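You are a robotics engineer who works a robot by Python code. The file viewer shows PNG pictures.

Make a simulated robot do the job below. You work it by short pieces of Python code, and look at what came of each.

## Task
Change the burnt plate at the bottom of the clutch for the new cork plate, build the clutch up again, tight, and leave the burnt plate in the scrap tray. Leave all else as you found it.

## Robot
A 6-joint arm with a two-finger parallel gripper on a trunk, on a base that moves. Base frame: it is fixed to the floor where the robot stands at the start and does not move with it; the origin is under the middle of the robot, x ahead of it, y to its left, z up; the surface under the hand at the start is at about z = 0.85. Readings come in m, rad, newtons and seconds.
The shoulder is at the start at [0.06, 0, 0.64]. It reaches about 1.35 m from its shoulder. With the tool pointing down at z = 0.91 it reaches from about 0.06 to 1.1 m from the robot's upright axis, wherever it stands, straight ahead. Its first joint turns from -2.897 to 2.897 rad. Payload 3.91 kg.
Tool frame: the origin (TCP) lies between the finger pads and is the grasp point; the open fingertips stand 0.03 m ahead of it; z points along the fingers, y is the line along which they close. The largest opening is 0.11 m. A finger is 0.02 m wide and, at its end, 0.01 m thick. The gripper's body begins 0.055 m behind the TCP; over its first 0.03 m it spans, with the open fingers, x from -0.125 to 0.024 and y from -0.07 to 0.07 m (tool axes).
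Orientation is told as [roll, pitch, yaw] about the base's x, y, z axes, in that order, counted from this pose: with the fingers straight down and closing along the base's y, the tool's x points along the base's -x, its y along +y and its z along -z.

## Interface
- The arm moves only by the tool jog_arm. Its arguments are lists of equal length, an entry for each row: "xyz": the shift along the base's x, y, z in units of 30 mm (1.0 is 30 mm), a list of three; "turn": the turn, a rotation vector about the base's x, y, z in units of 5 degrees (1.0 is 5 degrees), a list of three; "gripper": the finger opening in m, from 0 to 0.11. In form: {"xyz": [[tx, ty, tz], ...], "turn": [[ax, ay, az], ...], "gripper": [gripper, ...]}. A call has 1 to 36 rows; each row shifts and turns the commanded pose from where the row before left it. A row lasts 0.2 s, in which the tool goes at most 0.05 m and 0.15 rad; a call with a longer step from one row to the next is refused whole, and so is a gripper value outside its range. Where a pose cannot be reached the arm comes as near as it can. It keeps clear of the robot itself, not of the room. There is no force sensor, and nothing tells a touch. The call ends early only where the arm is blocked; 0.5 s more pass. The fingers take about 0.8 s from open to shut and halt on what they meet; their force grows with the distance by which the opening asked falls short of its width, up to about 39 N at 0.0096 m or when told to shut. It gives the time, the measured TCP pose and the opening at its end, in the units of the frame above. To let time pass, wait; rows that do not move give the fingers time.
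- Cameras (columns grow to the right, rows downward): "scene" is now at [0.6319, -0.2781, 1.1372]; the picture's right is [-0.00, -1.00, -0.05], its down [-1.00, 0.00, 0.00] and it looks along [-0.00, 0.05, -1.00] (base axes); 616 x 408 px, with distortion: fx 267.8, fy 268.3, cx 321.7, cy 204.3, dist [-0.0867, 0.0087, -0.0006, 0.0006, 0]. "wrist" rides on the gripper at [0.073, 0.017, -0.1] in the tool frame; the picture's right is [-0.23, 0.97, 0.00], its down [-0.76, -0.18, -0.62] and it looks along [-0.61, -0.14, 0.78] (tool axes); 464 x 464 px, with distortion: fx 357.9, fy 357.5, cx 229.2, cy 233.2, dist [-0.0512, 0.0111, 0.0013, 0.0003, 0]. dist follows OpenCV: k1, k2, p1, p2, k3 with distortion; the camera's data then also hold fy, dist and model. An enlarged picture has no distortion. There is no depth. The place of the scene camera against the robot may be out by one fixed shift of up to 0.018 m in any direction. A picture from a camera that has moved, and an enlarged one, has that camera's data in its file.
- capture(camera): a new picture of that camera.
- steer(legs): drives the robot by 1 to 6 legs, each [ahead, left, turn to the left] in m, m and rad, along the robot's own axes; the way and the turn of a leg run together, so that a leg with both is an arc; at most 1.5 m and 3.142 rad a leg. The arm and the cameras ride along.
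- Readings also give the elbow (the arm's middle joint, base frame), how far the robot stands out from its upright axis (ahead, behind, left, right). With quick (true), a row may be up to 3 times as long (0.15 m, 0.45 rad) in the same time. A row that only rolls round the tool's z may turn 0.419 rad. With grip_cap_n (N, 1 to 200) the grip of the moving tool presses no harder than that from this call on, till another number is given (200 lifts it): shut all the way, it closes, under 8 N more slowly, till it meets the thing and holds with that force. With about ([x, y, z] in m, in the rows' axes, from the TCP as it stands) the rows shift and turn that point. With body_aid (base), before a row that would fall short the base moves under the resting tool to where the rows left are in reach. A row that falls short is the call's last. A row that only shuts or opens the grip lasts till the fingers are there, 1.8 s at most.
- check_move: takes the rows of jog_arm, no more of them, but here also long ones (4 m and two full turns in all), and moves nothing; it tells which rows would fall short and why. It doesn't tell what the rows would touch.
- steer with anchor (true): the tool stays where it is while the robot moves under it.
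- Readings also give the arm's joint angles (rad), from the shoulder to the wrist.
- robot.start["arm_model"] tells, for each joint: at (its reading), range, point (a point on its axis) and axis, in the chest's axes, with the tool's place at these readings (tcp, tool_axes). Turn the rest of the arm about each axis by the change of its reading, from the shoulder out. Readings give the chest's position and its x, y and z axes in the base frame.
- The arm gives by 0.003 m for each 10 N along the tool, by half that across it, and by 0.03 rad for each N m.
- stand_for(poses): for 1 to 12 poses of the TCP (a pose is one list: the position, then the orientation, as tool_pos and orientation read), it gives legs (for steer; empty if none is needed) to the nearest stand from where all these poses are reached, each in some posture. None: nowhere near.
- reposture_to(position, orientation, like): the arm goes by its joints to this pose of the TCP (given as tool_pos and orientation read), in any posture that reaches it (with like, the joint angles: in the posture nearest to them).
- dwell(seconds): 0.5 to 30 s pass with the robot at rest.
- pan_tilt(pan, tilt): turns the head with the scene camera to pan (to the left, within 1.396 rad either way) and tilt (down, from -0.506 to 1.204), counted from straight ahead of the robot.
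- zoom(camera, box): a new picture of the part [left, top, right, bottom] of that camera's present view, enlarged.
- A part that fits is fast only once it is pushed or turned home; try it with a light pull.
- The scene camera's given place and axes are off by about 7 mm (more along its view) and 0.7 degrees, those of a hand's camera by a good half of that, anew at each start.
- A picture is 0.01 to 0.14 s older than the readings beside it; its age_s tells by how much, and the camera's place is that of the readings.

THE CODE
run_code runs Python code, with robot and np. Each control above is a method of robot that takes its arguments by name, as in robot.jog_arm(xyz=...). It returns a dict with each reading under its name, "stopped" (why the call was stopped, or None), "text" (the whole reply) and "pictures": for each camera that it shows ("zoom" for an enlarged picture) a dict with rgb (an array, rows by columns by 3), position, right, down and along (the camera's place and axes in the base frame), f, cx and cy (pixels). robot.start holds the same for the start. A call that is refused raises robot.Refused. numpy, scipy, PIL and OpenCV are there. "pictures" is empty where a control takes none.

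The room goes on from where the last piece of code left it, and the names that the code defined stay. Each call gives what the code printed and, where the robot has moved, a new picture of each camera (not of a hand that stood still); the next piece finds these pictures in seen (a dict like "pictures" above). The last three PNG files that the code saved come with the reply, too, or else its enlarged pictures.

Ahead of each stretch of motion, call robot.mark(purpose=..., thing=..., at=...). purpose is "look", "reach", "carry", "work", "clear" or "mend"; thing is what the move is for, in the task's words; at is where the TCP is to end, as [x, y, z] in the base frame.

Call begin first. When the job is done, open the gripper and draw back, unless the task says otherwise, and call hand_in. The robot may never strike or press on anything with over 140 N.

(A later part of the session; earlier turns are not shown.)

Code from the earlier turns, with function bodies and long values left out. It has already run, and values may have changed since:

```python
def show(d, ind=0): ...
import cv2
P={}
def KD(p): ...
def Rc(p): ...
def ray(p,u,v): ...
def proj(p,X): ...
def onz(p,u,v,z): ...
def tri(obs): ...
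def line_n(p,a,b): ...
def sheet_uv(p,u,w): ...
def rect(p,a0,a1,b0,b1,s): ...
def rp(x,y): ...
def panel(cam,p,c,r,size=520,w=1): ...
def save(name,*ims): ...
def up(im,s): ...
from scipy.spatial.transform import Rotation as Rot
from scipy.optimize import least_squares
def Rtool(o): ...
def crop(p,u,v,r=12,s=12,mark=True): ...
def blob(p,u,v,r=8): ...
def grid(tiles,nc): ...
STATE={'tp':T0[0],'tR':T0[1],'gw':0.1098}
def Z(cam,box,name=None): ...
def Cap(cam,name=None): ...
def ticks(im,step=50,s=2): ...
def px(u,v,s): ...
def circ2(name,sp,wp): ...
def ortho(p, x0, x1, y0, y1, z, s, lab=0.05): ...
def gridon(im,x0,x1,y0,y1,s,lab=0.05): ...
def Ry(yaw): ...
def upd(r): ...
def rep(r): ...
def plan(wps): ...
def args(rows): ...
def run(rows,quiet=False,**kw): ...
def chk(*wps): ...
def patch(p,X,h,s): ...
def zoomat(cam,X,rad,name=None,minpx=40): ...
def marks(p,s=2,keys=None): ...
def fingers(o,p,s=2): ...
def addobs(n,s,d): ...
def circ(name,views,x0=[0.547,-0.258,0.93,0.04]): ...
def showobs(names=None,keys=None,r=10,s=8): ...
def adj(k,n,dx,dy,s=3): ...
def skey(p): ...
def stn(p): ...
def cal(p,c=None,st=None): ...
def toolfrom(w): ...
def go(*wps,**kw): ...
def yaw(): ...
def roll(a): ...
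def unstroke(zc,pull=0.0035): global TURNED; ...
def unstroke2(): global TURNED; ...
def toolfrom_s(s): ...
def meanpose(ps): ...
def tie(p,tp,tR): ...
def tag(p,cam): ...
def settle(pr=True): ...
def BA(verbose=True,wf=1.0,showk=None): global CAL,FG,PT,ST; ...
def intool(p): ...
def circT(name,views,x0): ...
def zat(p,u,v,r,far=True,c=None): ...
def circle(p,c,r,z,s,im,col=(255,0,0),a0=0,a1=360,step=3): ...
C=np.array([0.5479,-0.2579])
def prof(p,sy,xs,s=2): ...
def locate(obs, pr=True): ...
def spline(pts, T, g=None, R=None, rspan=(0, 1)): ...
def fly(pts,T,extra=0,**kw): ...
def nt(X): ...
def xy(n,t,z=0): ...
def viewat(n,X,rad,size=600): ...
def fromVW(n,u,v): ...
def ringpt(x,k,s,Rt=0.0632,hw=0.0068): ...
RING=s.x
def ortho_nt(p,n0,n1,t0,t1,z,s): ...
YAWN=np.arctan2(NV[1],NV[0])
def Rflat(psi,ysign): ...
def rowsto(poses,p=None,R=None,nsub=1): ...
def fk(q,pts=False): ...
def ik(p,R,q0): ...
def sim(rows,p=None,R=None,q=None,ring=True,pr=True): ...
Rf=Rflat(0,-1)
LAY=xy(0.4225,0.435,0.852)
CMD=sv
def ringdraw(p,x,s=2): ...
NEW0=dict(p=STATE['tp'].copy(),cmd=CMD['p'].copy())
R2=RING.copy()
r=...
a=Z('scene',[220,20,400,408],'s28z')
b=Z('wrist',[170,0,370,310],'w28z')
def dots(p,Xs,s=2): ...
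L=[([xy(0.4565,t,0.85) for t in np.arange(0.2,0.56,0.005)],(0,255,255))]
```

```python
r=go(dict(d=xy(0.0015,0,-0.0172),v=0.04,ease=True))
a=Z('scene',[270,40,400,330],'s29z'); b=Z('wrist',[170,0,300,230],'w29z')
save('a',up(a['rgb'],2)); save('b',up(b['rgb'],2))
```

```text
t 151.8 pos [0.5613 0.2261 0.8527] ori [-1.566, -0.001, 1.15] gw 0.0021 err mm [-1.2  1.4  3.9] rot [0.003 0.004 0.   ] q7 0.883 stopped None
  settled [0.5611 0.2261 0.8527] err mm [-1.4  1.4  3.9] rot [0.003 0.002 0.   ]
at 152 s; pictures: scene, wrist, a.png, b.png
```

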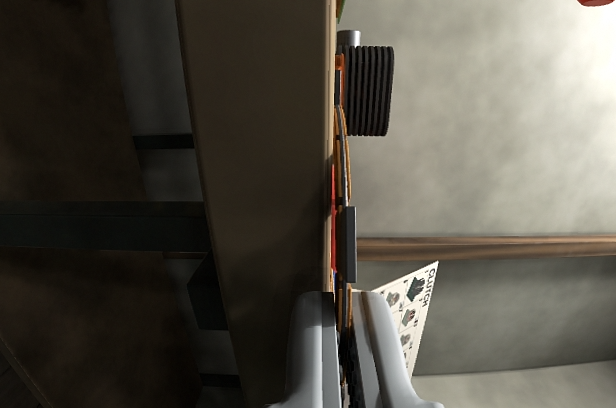

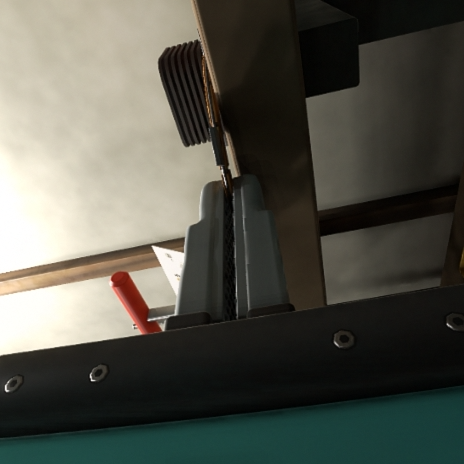

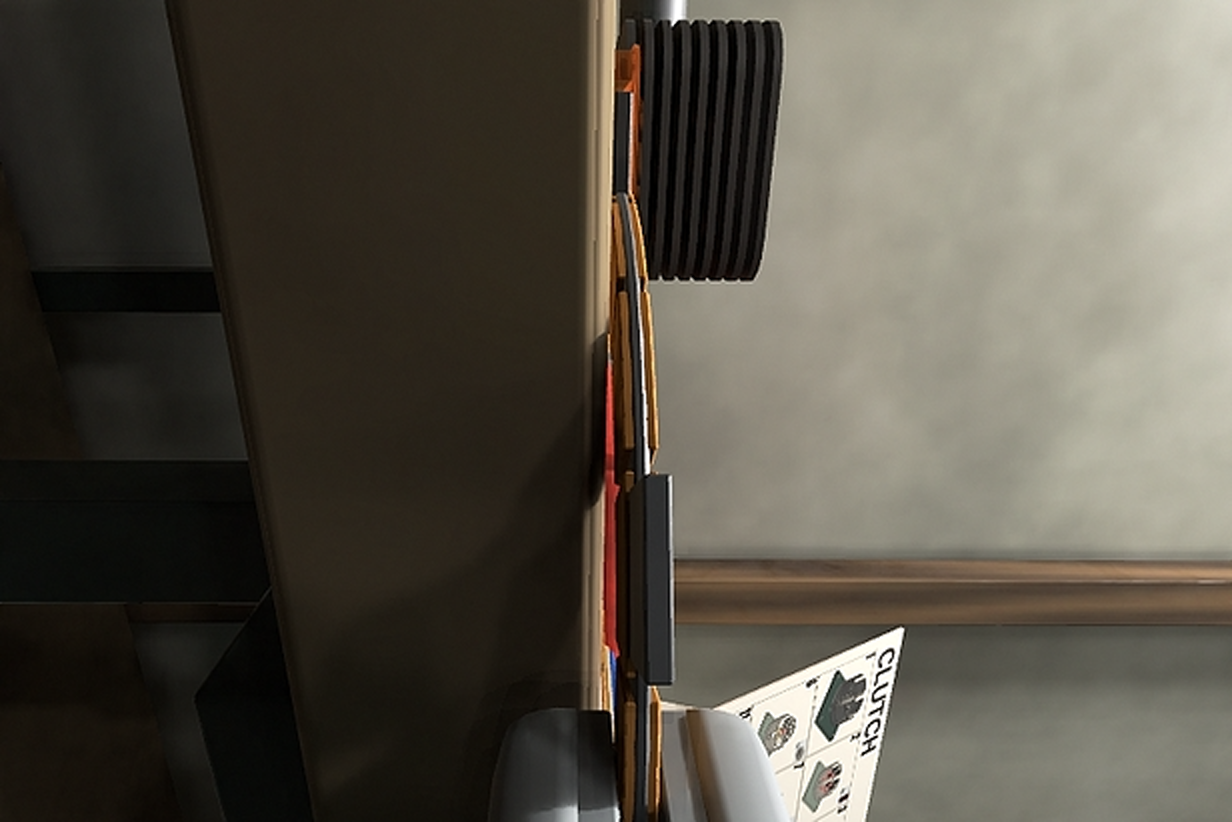

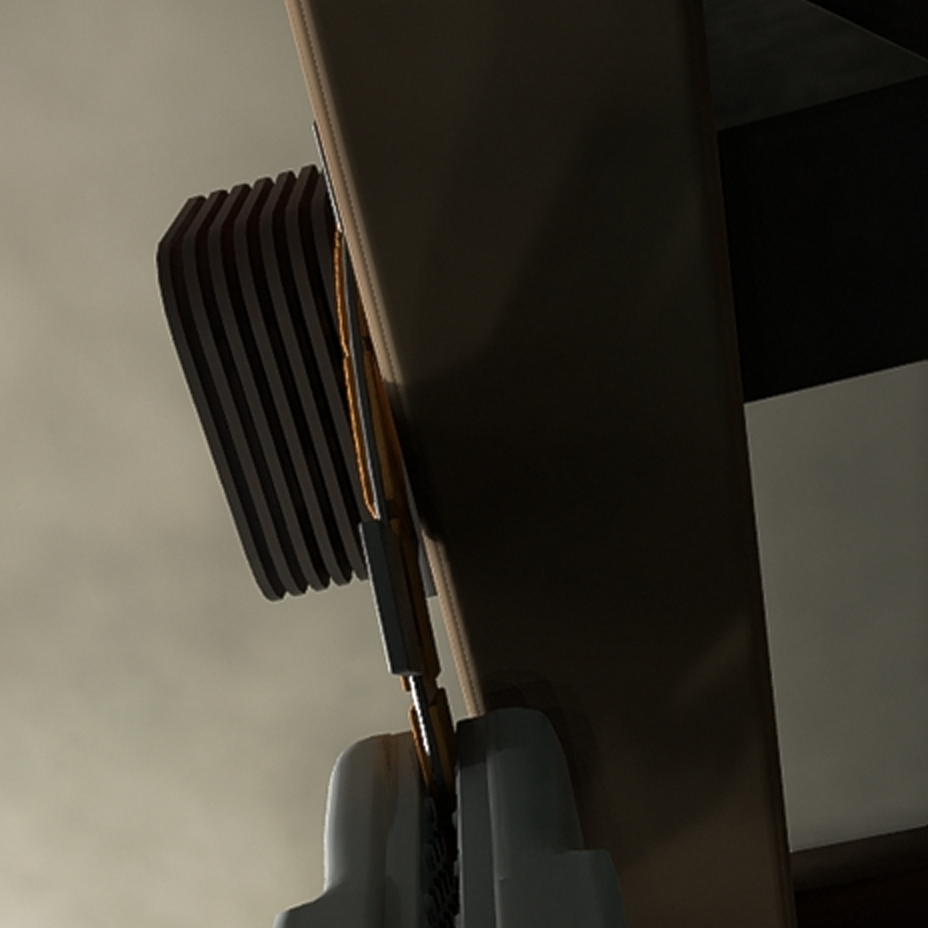

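```python
r=go(dict(d=[0,0,-0.0012],n=1),quiet=True)
NEWC=STATE['tp']+STATE['tR']@(Ry(YAWN).T@(RING[:3]-NEW0['p'])); print('plate centre',nt(NEWC))
robot.mark(purpose='clear', thing='new cork plate', at=xy(0.39,0.435,0.853).tolist())
r=go(dict(g=0.03,n=2),dict(d=xy(-0.03,0,0.001),v=0.08))
a=Z('scene',[270,40,400,330]); save('a',a['rgb'])
rows=spline([xy(0.385,0.433,0.89),xy(0.395,0.425,0.95),xy(0.45,0.425,0.985),xy(0.488,0.434,0.96),xy(0.4905,0.435,0.93),xy(0.4905,0.435,0.905)],5.0,R=Ry(YAWN),rspan=(0.06,0.9),g=0.047)
_=sim(rows,ring=False); print(max(np.linalg.norm(r[0]) for r in rows),max(np.linalg.norm(r[1]) for r in rows))
```

```text
plate centre [0.4907 0.4368 0.8492]
t 153.9 pos [0.5347 0.2368 0.8511] ori [-1.573, 0.0, 1.15] gw 0.0303 err mm [-0.4 -0.1  2.5] rot [-0.001 -0.002  0.   ] q7 0.88 stopped None
  settled [0.5348 0.236  0.8506] err mm [-0.3 -0.9  2. ] rot [-0.001 -0.002 -0.001]
0 [0.391 0.435 0.85 ] [-0.84 -0.01  2.44 -1.81  1.37  0.88] dq 0.01 low over bench None over clutch None max n 0.421 max t 0.56
1 [0.39  0.435 0.853] [-0.84 -0.02  2.44 -1.8   1.37  0.87] dq 0.01 low over bench None over clutch None max n 0.42 max t 0.56
2 [0.389 0.434 0.859] [-0.85 -0.03  2.44 -1.8   1.37  0.86] dq 0.01 low over bench None over clutch None max n 0.419 max t 0.559
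3 [0.387 0.434 0.867] [-0.85 -0.04  2.42 -1.77  1.37  0.84] dq 0.03 low over bench None over clutch None max n 0.418 max t 0.561
4 [0.386 0.433 0.876] [-0.86 -0.06  2.39 -1.68  1.36  0.83] dq 0.09 low over bench None over clutch None max n 0.418 max t 0.57
5 [0.385 0.433 0.887] [-0.86 -0.07  2.35 -1.58  1.36  0.81] dq 0.1 low over bench None over clutch None max n 0.418 max t 0.579
6 [0.385 0.433 0.9  ] [-0.86 -0.08  2.3  -1.48  1.35  0.8 ] dq 0.11 low over bench None over clutch None max n 0.42 max t 0.588
7 [0.387 0.431 0.914] [-0.85 -0.09  2.24 -1.36  1.36  0.78] dq 0.11 low over bench None over clutch None max n 0.422 max t 0.594
8 [0.389 0.429 0.93 ] [-0.83 -0.1   2.19 -1.24  1.36  0.76] dq 0.12 low over bench None over clutch None max n 0.425 max t 0.598
9 [0.393 0.426 0.944] [-0.8  -0.11  2.13 -1.12  1.37  0.75] dq 0.12 low over bench None over clutch None max n 0.428 max t 0.599
10 [0.398 0.424 0.955] [-0.77 -0.11  2.07 -1.    1.37  0.74] dq 0.12 low over bench 1.08 over clutch None max n 0.449 max t 0.597
11 [0.409 0.423 0.967] [-0.72 -0.11  2.01 -0.88  1.38  0.72] dq 0.12 low over bench 0.97 over clutch None max n 0.477 max t 0.594
12 [0.425 0.423 0.977] [-0.66 -0.1   1.94 -0.76  1.38  0.71] dq 0.12 low over bench 0.975 over clutch None max n 0.508 max t 0.588
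13 [0.442 0.424 0.984] [-0.6  -0.08  1.89 -0.64  1.38  0.7 ] dq 0.12 low over bench 0.943 over clutch None max n 0.537 max t 0.58
14 [0.456 0.426 0.984] [-0.54 -0.05  1.84 -0.52  1.38  0.7 ] dq 0.12 low over bench 0.945 over clutch None max n 0.562 max t 0.571
15 [0.471 0.43  0.978] [-0.49 -0.03  1.81 -0.4   1.37  0.71] dq 0.12 low over bench 0.94 over clutch None max n 0.586 max t 0.561
16 [0.484 0.433 0.967] [-0.44 -0.    1.79 -0.29  1.36  0.72] dq 0.11 low over bench 0.931 over clutch None max n 0.604 max t 0.549
17 [0.488 0.434 0.957] [-0.4   0.01  1.78 -0.19  1.35  0.73] dq 0.1 low over bench 0.923 over clutch None max n 0.612 max t 0.535
18 [0.49  0.435 0.945] [-0.37  0.01  1.79 -0.09  1.33  0.75] dq 0.1 low over bench 0.913 over clutch None max n 0.615 max t 0.52
19 [0.49  0.435 0.933] [-0.34  0.02  1.81 -0.01  1.32  0.76] dq 0.09 low over bench 0.903 over clutch None max n 0.616 max t 0.506
20 [0.491 0.435 0.924] [-0.34  0.02  1.82 -0.    1.3   0.76] dq 0.02 low over bench 0.894 over clutch None max n 0.615 max t 0.505
21 [0.491 0.435 0.916] [-0.34  0.03  1.83 -0.    1.28  0.76] dq 0.01 low over bench 0.886 over clutch None max n 0.615 max t 0.505
22 [0.491 0.435 0.91 ] [-0.34  0.03  1.84 -0.    1.27  0.76] dq 0.01 low over bench 0.88 over clutch None max n 0.615 max t 0.505
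23 [0.491 0.435 0.906] [-0.34  0.03  1.85 -0.    1.27  0.76] dq 0.01 low over bench 0.876 over clutch None max n 0.615 max t 0.505
24 [0.491 0.435 0.905] [-0.34  0.03  1.85 -0.    1.26  0.76] dq 0.0 low over bench 0.875 over clutch None max n 0.615 max t 0.505
0.01891661135370015 0.14951986369085138
at 154 s; pictures: scene, wrist, a.png
```

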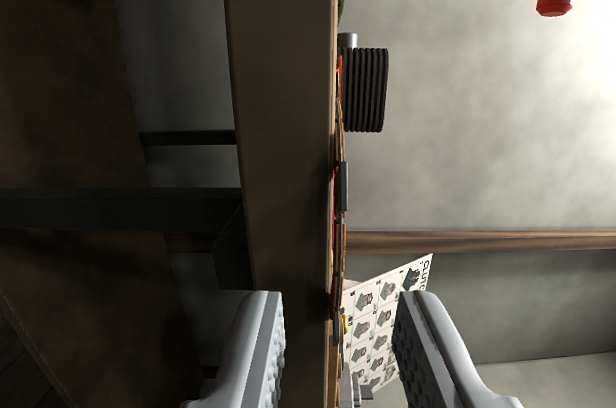

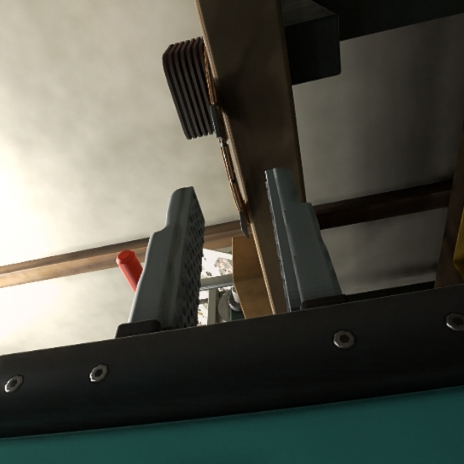

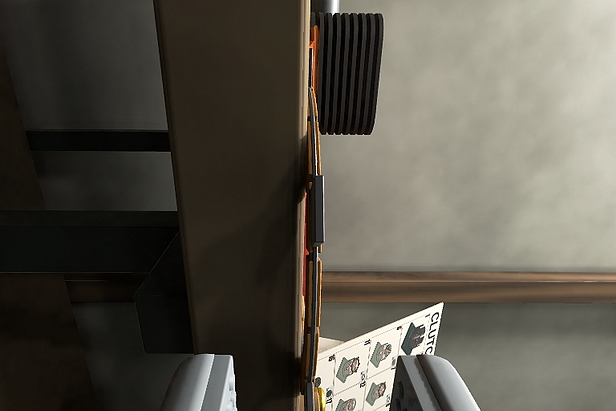

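```python
s30=Cap('scene','s30'); w30=Cap('wrist','w30')
X,e=tri([(cal(s30),562,4),(cal(w30),124,256),(cal(P['w28']),137,275)]); print('tool top',nt(X),e)
robot.mark(purpose='reach', thing='new cork plate', at=xy(0.4907,0.4365,0.88).tolist())
pts=[xy(0.383,0.425,0.89),xy(0.39,0.395,0.95),xy(0.44,0.385,0.985),xy(0.482,0.415,0.965),xy(0.4905,0.435,0.93),xy(0.4905,0.4355,0.905)]
rows=spline(pts,5.2,R=Ry(YAWN),rspan=(0.06,0.88),g=0.047)
p,R=CMD['p'].copy(),CMD['R'].copy(); dm=[]
box_=np.array([[x,y,z] for x in np.linspace(-0.13,0.024,8) for y in np.linspace(-0.07,0.07,7) for z in (-0.05,-0.09,-0.14)])
for d,rv,g in rows:
    p=p+d; R=Rot.from_rotvec(rv).as_matrix()@R; W=p+box_@R.T
    dz=np.clip(W[:,2]-X[2],0,None); dm.append(np.sqrt(((W[:,:2]-X[:2])**2).sum(1)+dz**2).min())
print(np.round(dm,3),max(np.linalg.norm(r[1]) for r in rows))
if min(dm)>0.05:
    r=fly(pts,5.2,R=Ry(YAWN),rspan=(0.06,0.88),g=0.047)
    s31=Cap('scene','s31'); w31=Cap('wrist','w31')
    a=Z('scene',[100,60,516,408],'s31z'); b=Z('wrist',[80,10,390,320],'w31z'); save('a',up(a['rgb'],2)); save('b',up(b['rgb'],2))
```

```text
tool top [0.5302 0.5432 0.9771] [0.0025, 0.0014, 0.0019]
[0.189 0.19  0.192 0.193 0.185 0.174 0.162 0.151 0.14  0.131 0.121 0.105 0.084 0.07  0.064 0.061 0.057 0.055 0.05  0.044 0.039 0.038 0.038 0.038 0.038 0.038] 0.14706361249416608
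at 154 s; pictures: none, as the robot has not moved
```

```python
r=fly(pts,5.2,R=Ry(YAWN),rspan=(0.06,0.88),g=0.047)
s31=Cap('scene','s31'); w31=Cap('wrist','w31')
a=Z('scene',[100,60,516,408],'s31z'); b=Z('wrist',[80,10,390,320],'w31z'); save('a',up(a['rgb'],2)); save('b',up(b['rgb'],2))
```

```text
max step 0.0203 0.147
t 159.5 pos [0.6261 0.1969 0.9085] ori [-0.004, 0.004, -0.419] gw 0.047 err mm [ 0.4 -0.   3.5] rot [-0.002  0.005  0.002] q7 0.756 stopped None
  settled [0.6251 0.1973 0.9086] err mm [-0.6  0.4  3.6] rot [-0.002  0.005  0.001]
at 159 s; pictures: scene, wrist, a.png, b.png
```

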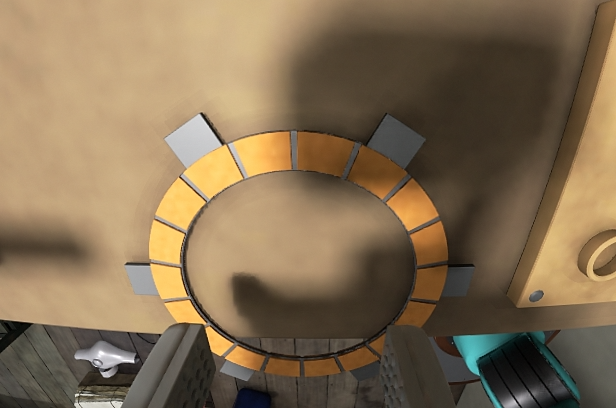

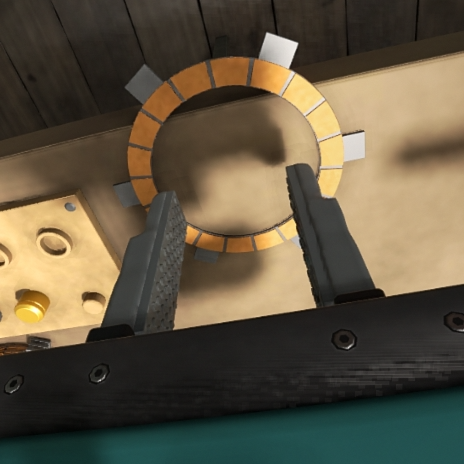

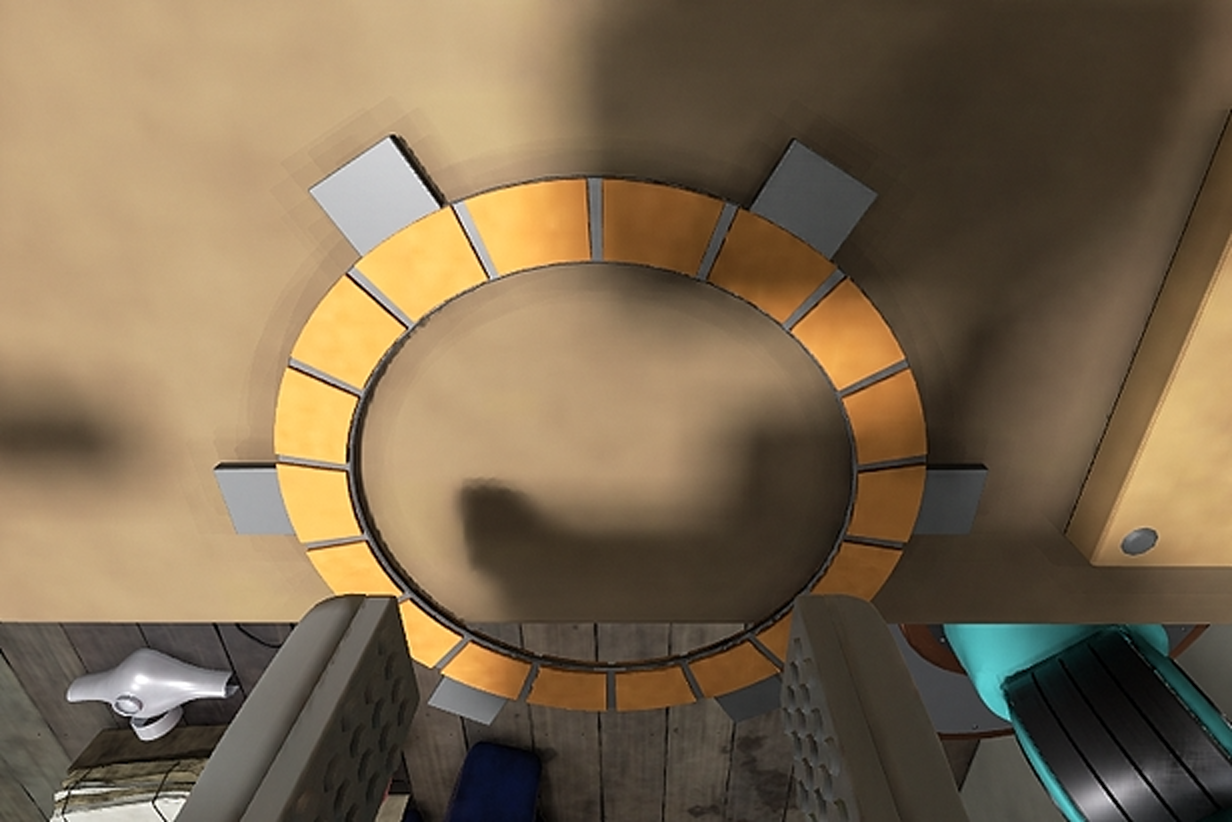

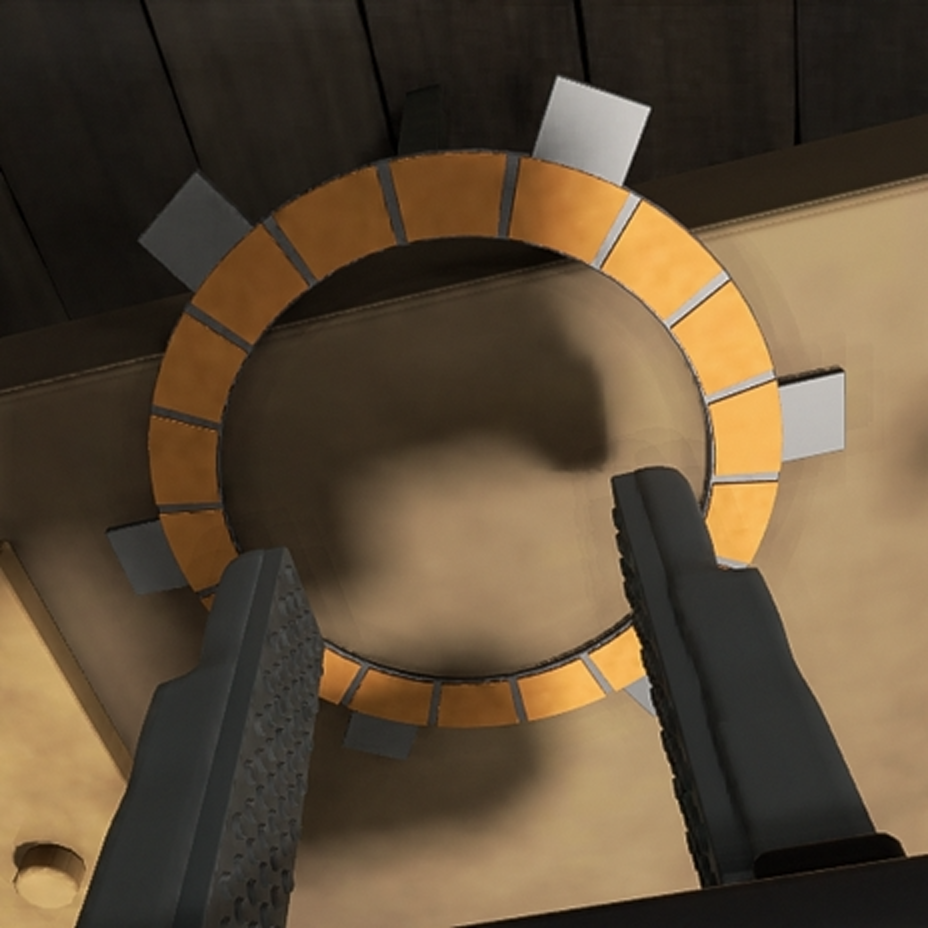

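```python
def tabs(x,Rt=0.0632,hw=0.0068):
    a=x[3]+np.radians(60*np.arange(6)); o=[]
    for s_ in (-1,1): o.append(np.c_[x[0]+Rt*np.cos(a)-s_*hw*np.sin(a),x[1]+Rt*np.sin(a)+s_*hw*np.cos(a),np.full(6,x[2])])
    return np.vstack(o)
def fittabs(views,x0):
    def res(x):
        out=[]
        for n,s_,pts in views:
            U=proj(cal(P[n]),tabs(x,x[4]))
            for q in pts:
                d=U-px(*q,s_); out.append(d[np.argmin((d**2).sum(1))])
        return np.concatenate(out+[[(x[4]-0.0632)/0.0003]])
    s=least_squares(res,list(x0)+[0.0632],x_scale=[0.001]*3+[0.01,0.001],loss='soft_l1'); print('plate',s.x,'deg',np.degrees(s.x[3]).round(2),'res',np.abs(s.fun).max().round(1)); return s.x
NP=fittabs([('s31z',2,[(309,190),(389,138),(797,140),(876,195),(216,469),(235,535),(986,470),(973,534),(428,704),(490,724)]),('w31z',2,[(557,76),(651,107),(198,175),(138,240),(845,374),(845,449),(106,532),(136,594),(343,748),(407,760)])],[*NEWC[:2],0.852,np.radians(5.9)])
print(nt(NP[:3]),STATE['tp'])
e=STATE['tp']-CMD['p']
robot.mark(purpose='reach', thing='new cork plate', at=[NP[0],NP[1],0.88])
r=go(dict(p=[NP[0]-e[0],NP[1]-e[1],0.8755],v=0.07,ease=True),dict(g=0.074),grip_cap_n=15)
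NEW1=dict(p=STATE['tp'].copy(),cmd=CMD['p'].copy())
robot.mark(purpose='carry', thing='new cork plate', at=[C[0],C[1],0.941])
r=go(dict(d=[0,0,0.015],n=4))
s32=Cap('scene','s32'); w32=Cap('wrist','w32')
a=Z('scene',[40,70,576,408],'s32z'); b=Z('wrist',[70,10,410,350],'w32z'); save('a',up(a['rgb'],2)); save('b',up(b['rgb'],2))
```

```text
plate [0.6269 0.1974 0.8528 0.1038 0.0636] deg 5.95 res 1.7
[0.4914 0.4364 0.8528] [0.6251 0.1973 0.9086]
t 165.3 pos [0.6276 0.1994 0.8801] ori [-0.004, -0.003, -0.422] gw 0.0652 err mm [0.1 2.5 4.6] rot [-0.005 -0.001 -0.001] q7 0.761 stopped None
  settled [0.6266 0.1994 0.8806] err mm [-0.9  2.5  5.1] rot [-0.005 -0.001  0.   ]
t 166.8 pos [0.6281 0.1988 0.8941] ori [-0.004, -0.005, -0.419] gw 0.0652 err mm [0.6 1.9 3.6] rot [-0.006 -0.003  0.002] q7 0.761 stopped None
  settled [0.6272 0.1987 0.8945] err mm [-0.3  1.8  4. ] rot [-0.007 -0.002  0.002]
at 167 s; pictures: scene, wrist, a.png, b.png
```

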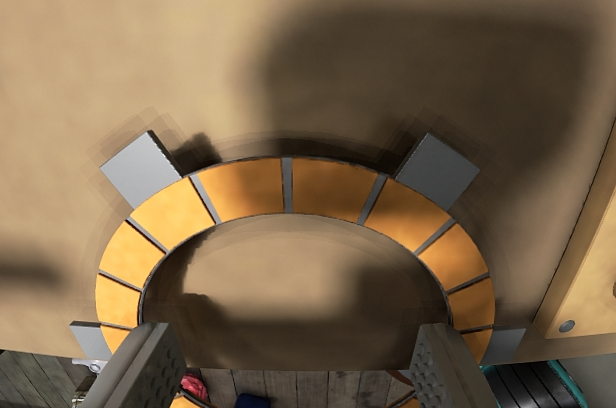

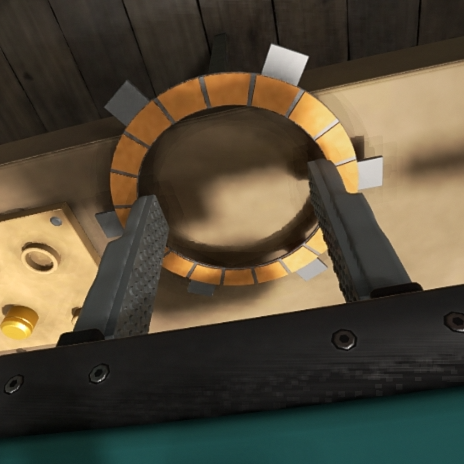

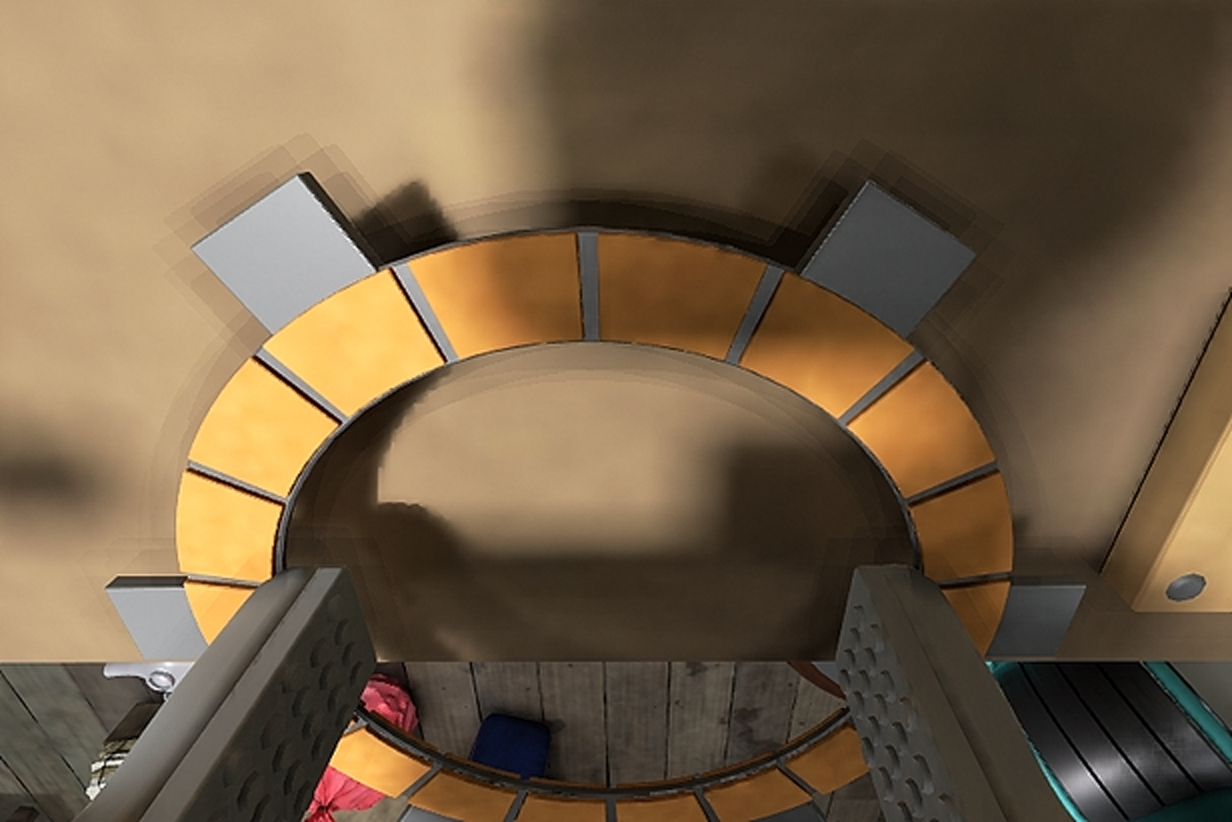

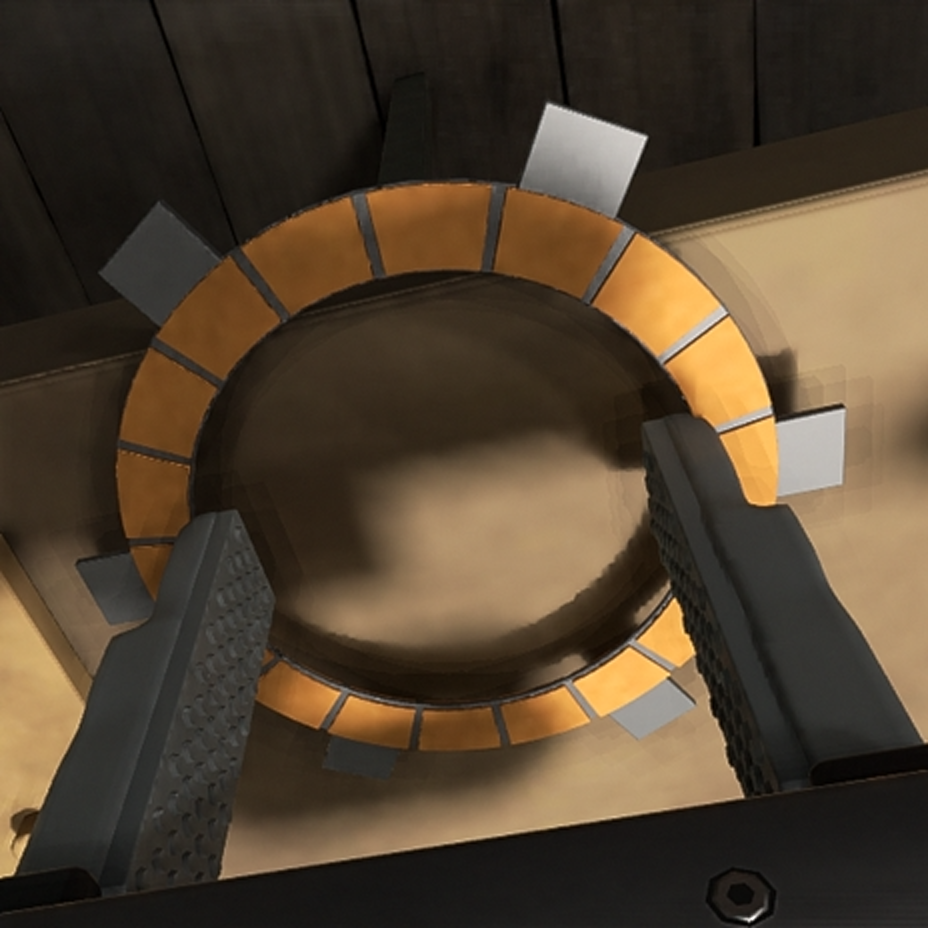

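```python
NP2=fittabs([('s32z',2,[(191,246),(299,176),(872,181),(976,256),(107,586),(1085,587)]),('w32z',2,[(547,103),(648,135),(160,202),(98,273),(845,408),(842,483),(77,562),(108,625),(696,704),(641,741),(323,769)])],[*STATE['tp'][:2],0.867,np.radians(5.9)])
inh=STATE['tR'].T@(NP2[:3]-STATE['tp']); print('in hand',inh)
SLOT=np.mean([(np.degrees(np.arctan2(*((PT[a_]+PT[b_])/2-np.r_[C,0])[1::-1]))+30)%60-30 for a_,b_ in (('W0','W1'),('W4','W5'),('W8','W9'),('W10','W11'))]); print('slot deg',SLOT)
dy=np.radians(SLOT)-NP2[3]; off=(Ry(YAWN)@inh)[:2]
cx,cy=C-off-[0.0005,0.001]
robot.mark(purpose='carry', thing='new cork plate', at=[C[0],C[1],0.941])
r=fly([xy(0.495,0.42,0.93),xy(0.53,0.30,0.985),xy(0.59,0.08,1.025),[cx,cy+0.008,1.018],[cx,cy,0.998],[cx,cy,0.968]],4.6,R=np.array([0,0,dy]),extra=0)
s33=Cap('scene','s33'); w33=Cap('wrist','w33')
a=Z('scene',[40,70,576,408],'s33z'); b=Z('wrist',[70,10,410,350],'w33z'); save('a',marks(a)); save('b',marks(b))
```

```text
plate [0.6279 0.1983 0.8661 0.1013 0.0637] deg 5.81 res 1.5
in hand [-0.0007  0.      0.0284]
slot deg 5.563798762369803
max step 0.0363 0.0
t 172.7 pos [ 0.5469 -0.256   0.9706] ori [0.003, 0.002, -0.427] gw 0.0652 err mm [0.2 2.6 2.6] rot [ 0.004  0.001 -0.002] q7 -0.059 stopped None
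  settled [ 0.5457 -0.256   0.9711] err mm [-1.1  2.6  3.1] rot [ 0.002  0.001 -0.003]
at 173 s; pictures: scene, wrist, a.png, b.png
```

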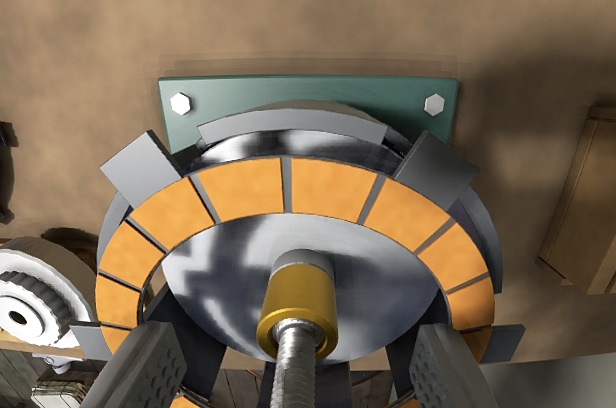

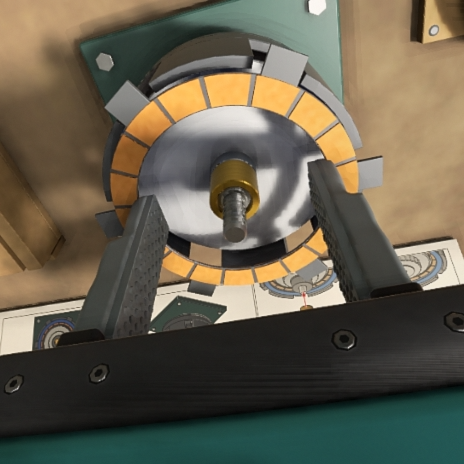

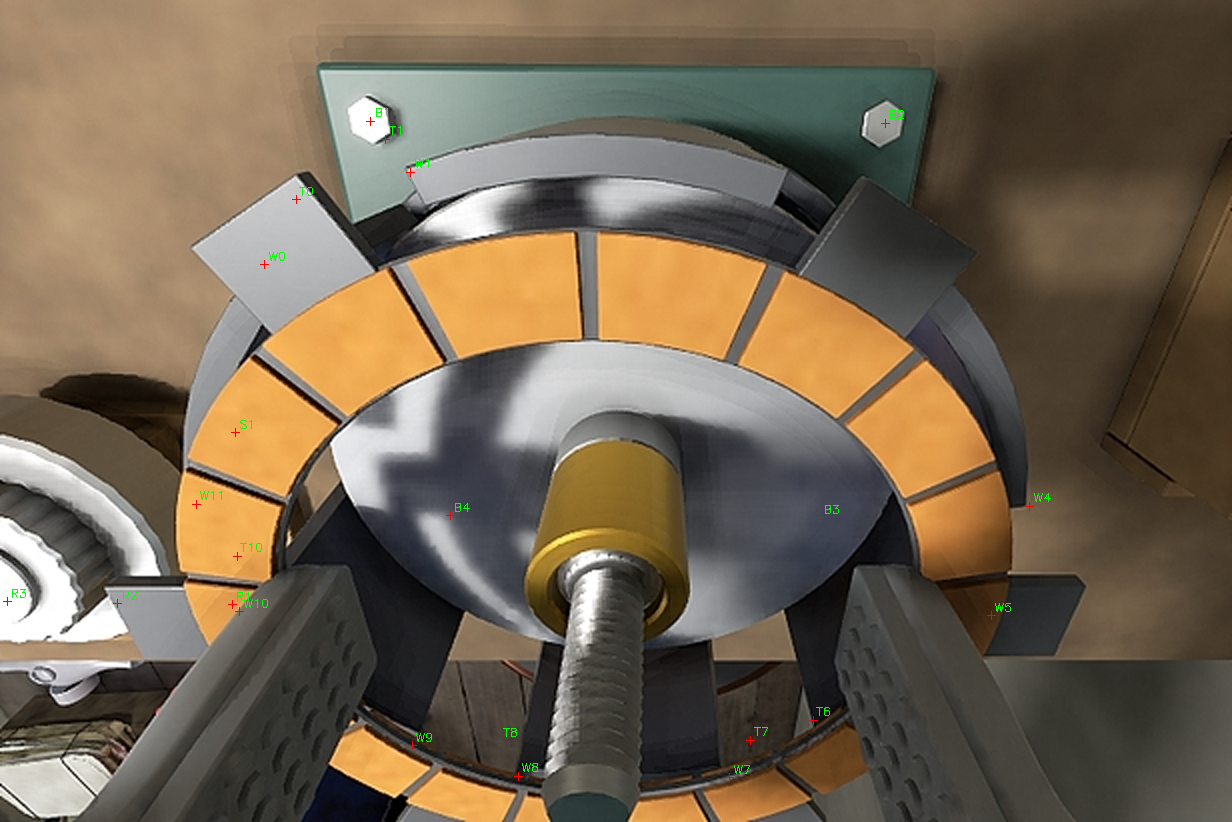

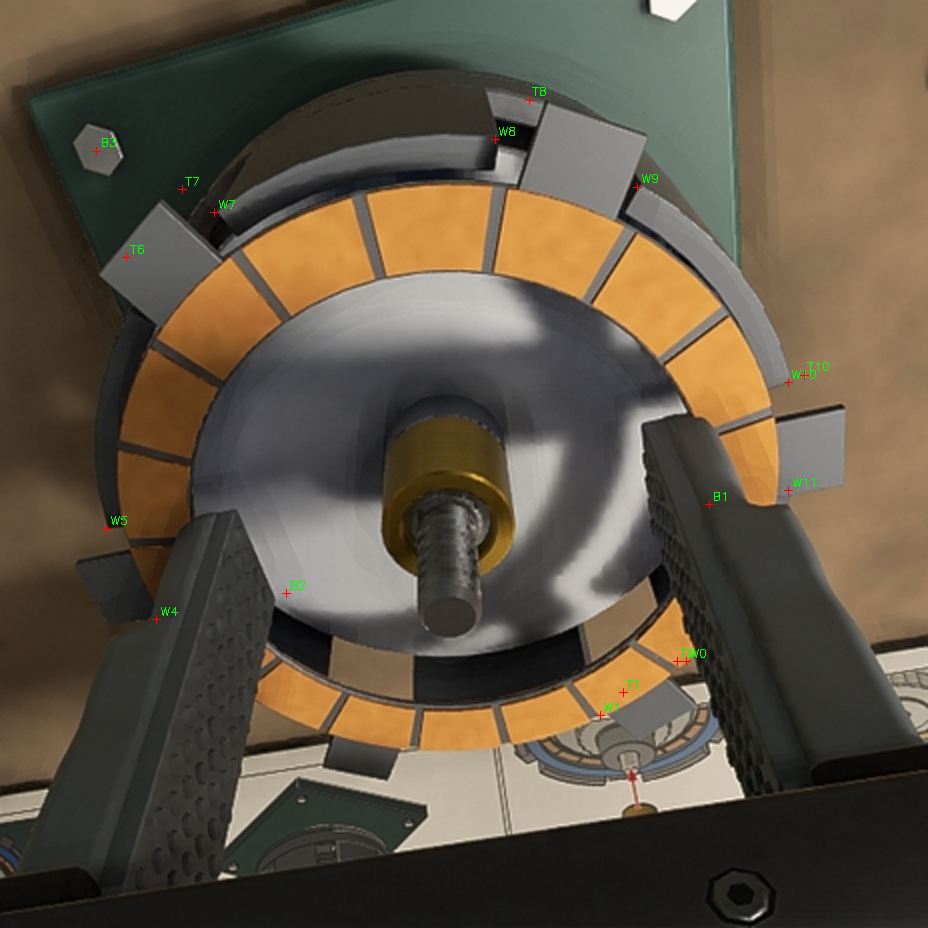

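```python
tp=locate([('s33z',2,dict(B1=(369,120),B2=(882,124),W1=(407,168),W4=(1026,505))),('w33z',2,dict(B3=(98,150),W8=(497,136),W9=(640,185),W10=(788,383),W7=(215,209),W5=(108,529)))])
print('wall inner r',[np.hypot(*(onz(cal(P['s33z']),*px(*q,2),0.9345)[:2]-C)).round(4) for q in ((424,209),(600,177),(775,207))], 'plate outer r',[np.hypot(*(onz(cal(P['s33z']),*px(*q,2),tp[2]-0.0284)[:2]-(tp[:2]+off))).round(4) for q in ((588,230),(176,520),(1013,520))])
d=C-(tp[:2]+off); print(d)
r=go(dict(d=[d[0],d[1],-0.005],n=3))
s34=Cap('scene','s34'); w34=Cap('wrist','w34')
a=Z('scene',[40,70,576,408],'s34z'); b=Z('wrist',[70,10,410,350],'w34z'); save('a',marks(a)); save('b',marks(b))
```

```text
located [ 0.5455 -0.2564  0.9713] corr [-0.0001 -0.0003  0.0001 -0.0003 -0.0001  0.0002] res [ 0.   0.6  0.9 -1.3  0.4  3.7 -0.1 -0.   0.2 -0.1  0.1  1.6 -0.3  0.7  1.4 -1.1  1.1  1.7  0.2 -0.9]
wall inner r [np.float64(0.0554), np.float64(0.0555), np.float64(0.0558)] plate outer r [np.float64(0.0539), np.float64(0.0543), np.float64(0.0537)]
[ 0.0017 -0.0013]
t 175.8 pos [ 0.5462 -0.2575  0.9668] ori [0.003, 0.002, -0.427] gw 0.0652 err mm [-2.3  2.4  3.8] rot [ 0.004  0.001 -0.002] q7 -0.061 stopped None
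  settled [ 0.5462 -0.2574  0.9668] err mm [-2.2  2.5  3.8] rot [ 0.003  0.001 -0.003]
at 176 s; pictures: scene, wrist, a.png, b.png
```

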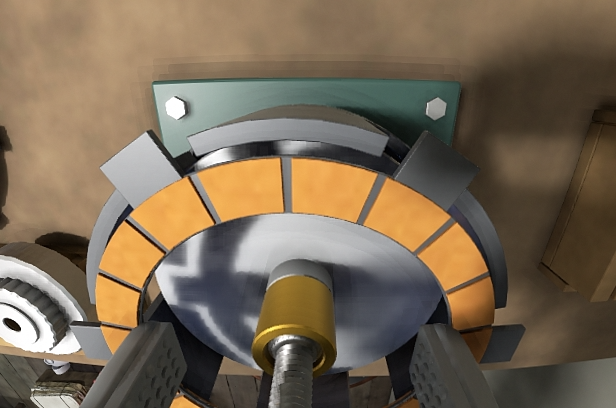

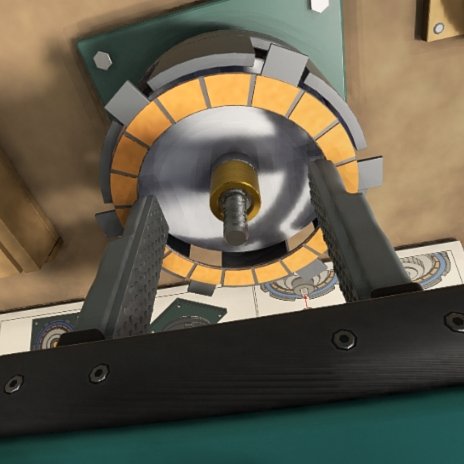

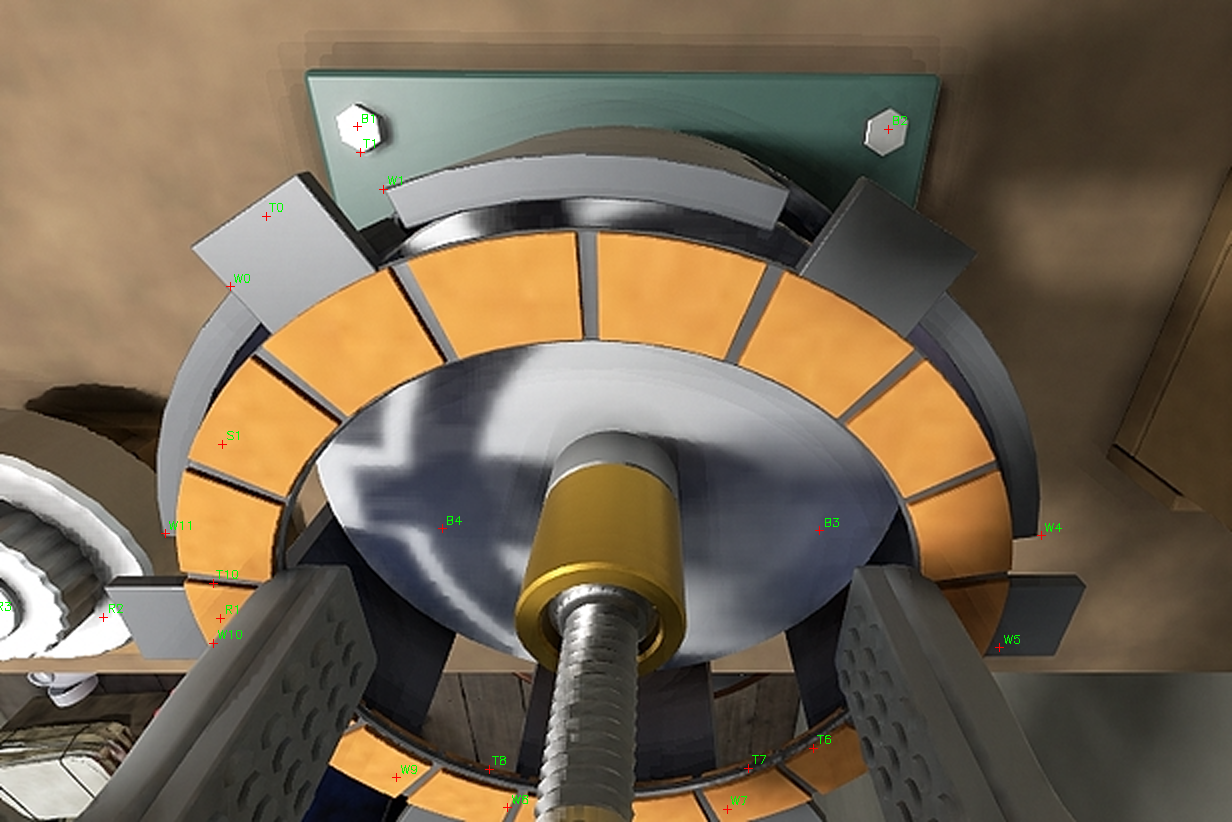

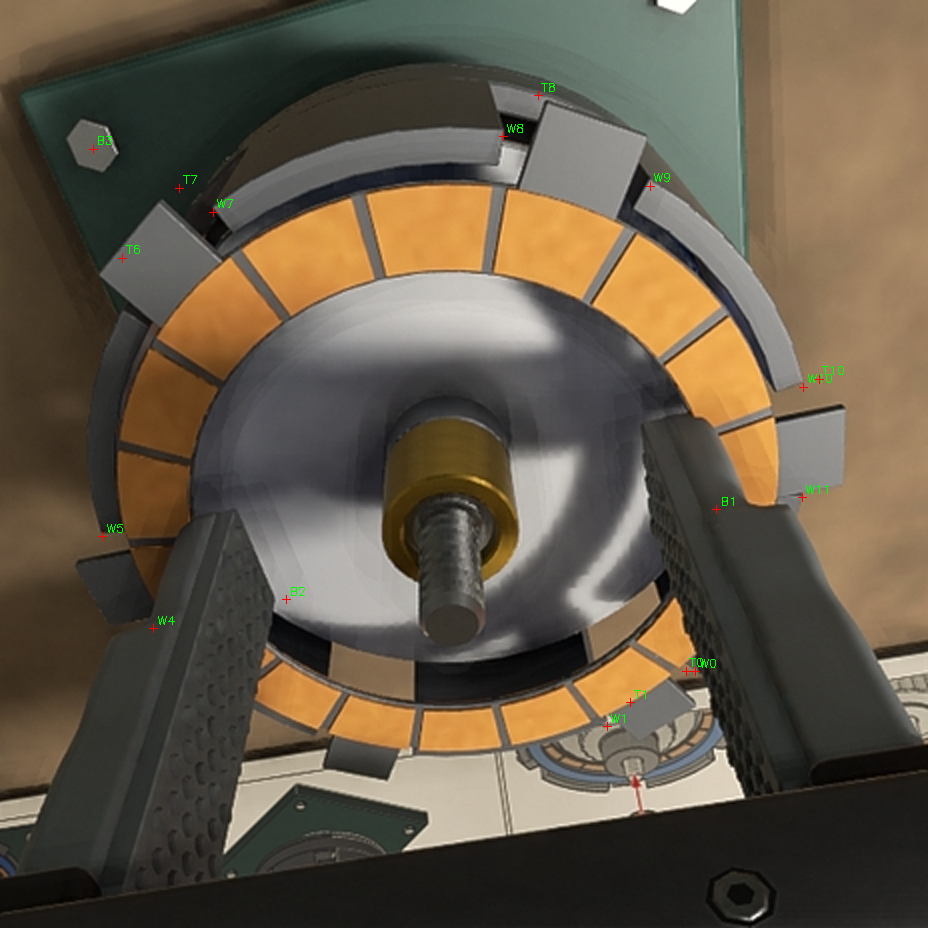

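```python
r=go(dict(d=[0.0008,-0.0002,-0.002],n=1),dict(d=[0,0,-0.0235],v=0.04))
s35=Cap('scene','s35'); w35=Cap('wrist','w35')
a=Z('scene',[40,70,576,408],'s35z'); b=Z('wrist',[70,10,410,350],'w35z'); save('a',marks(a)); save('b',marks(b))
```

```text
t 179.2 pos [ 0.5473 -0.2578  0.9401] ori [0.003, 0.004, -0.427] gw 0.0652 err mm [-2.   2.3  2.6] rot [ 0.004  0.002 -0.002] q7 -0.063 stopped None
  settled [ 0.5474 -0.2581  0.9412] err mm [-1.9  2.   3.7] rot [ 0.003  0.002 -0.002]
at 180 s; pictures: scene, wrist, a.png, b.png
```

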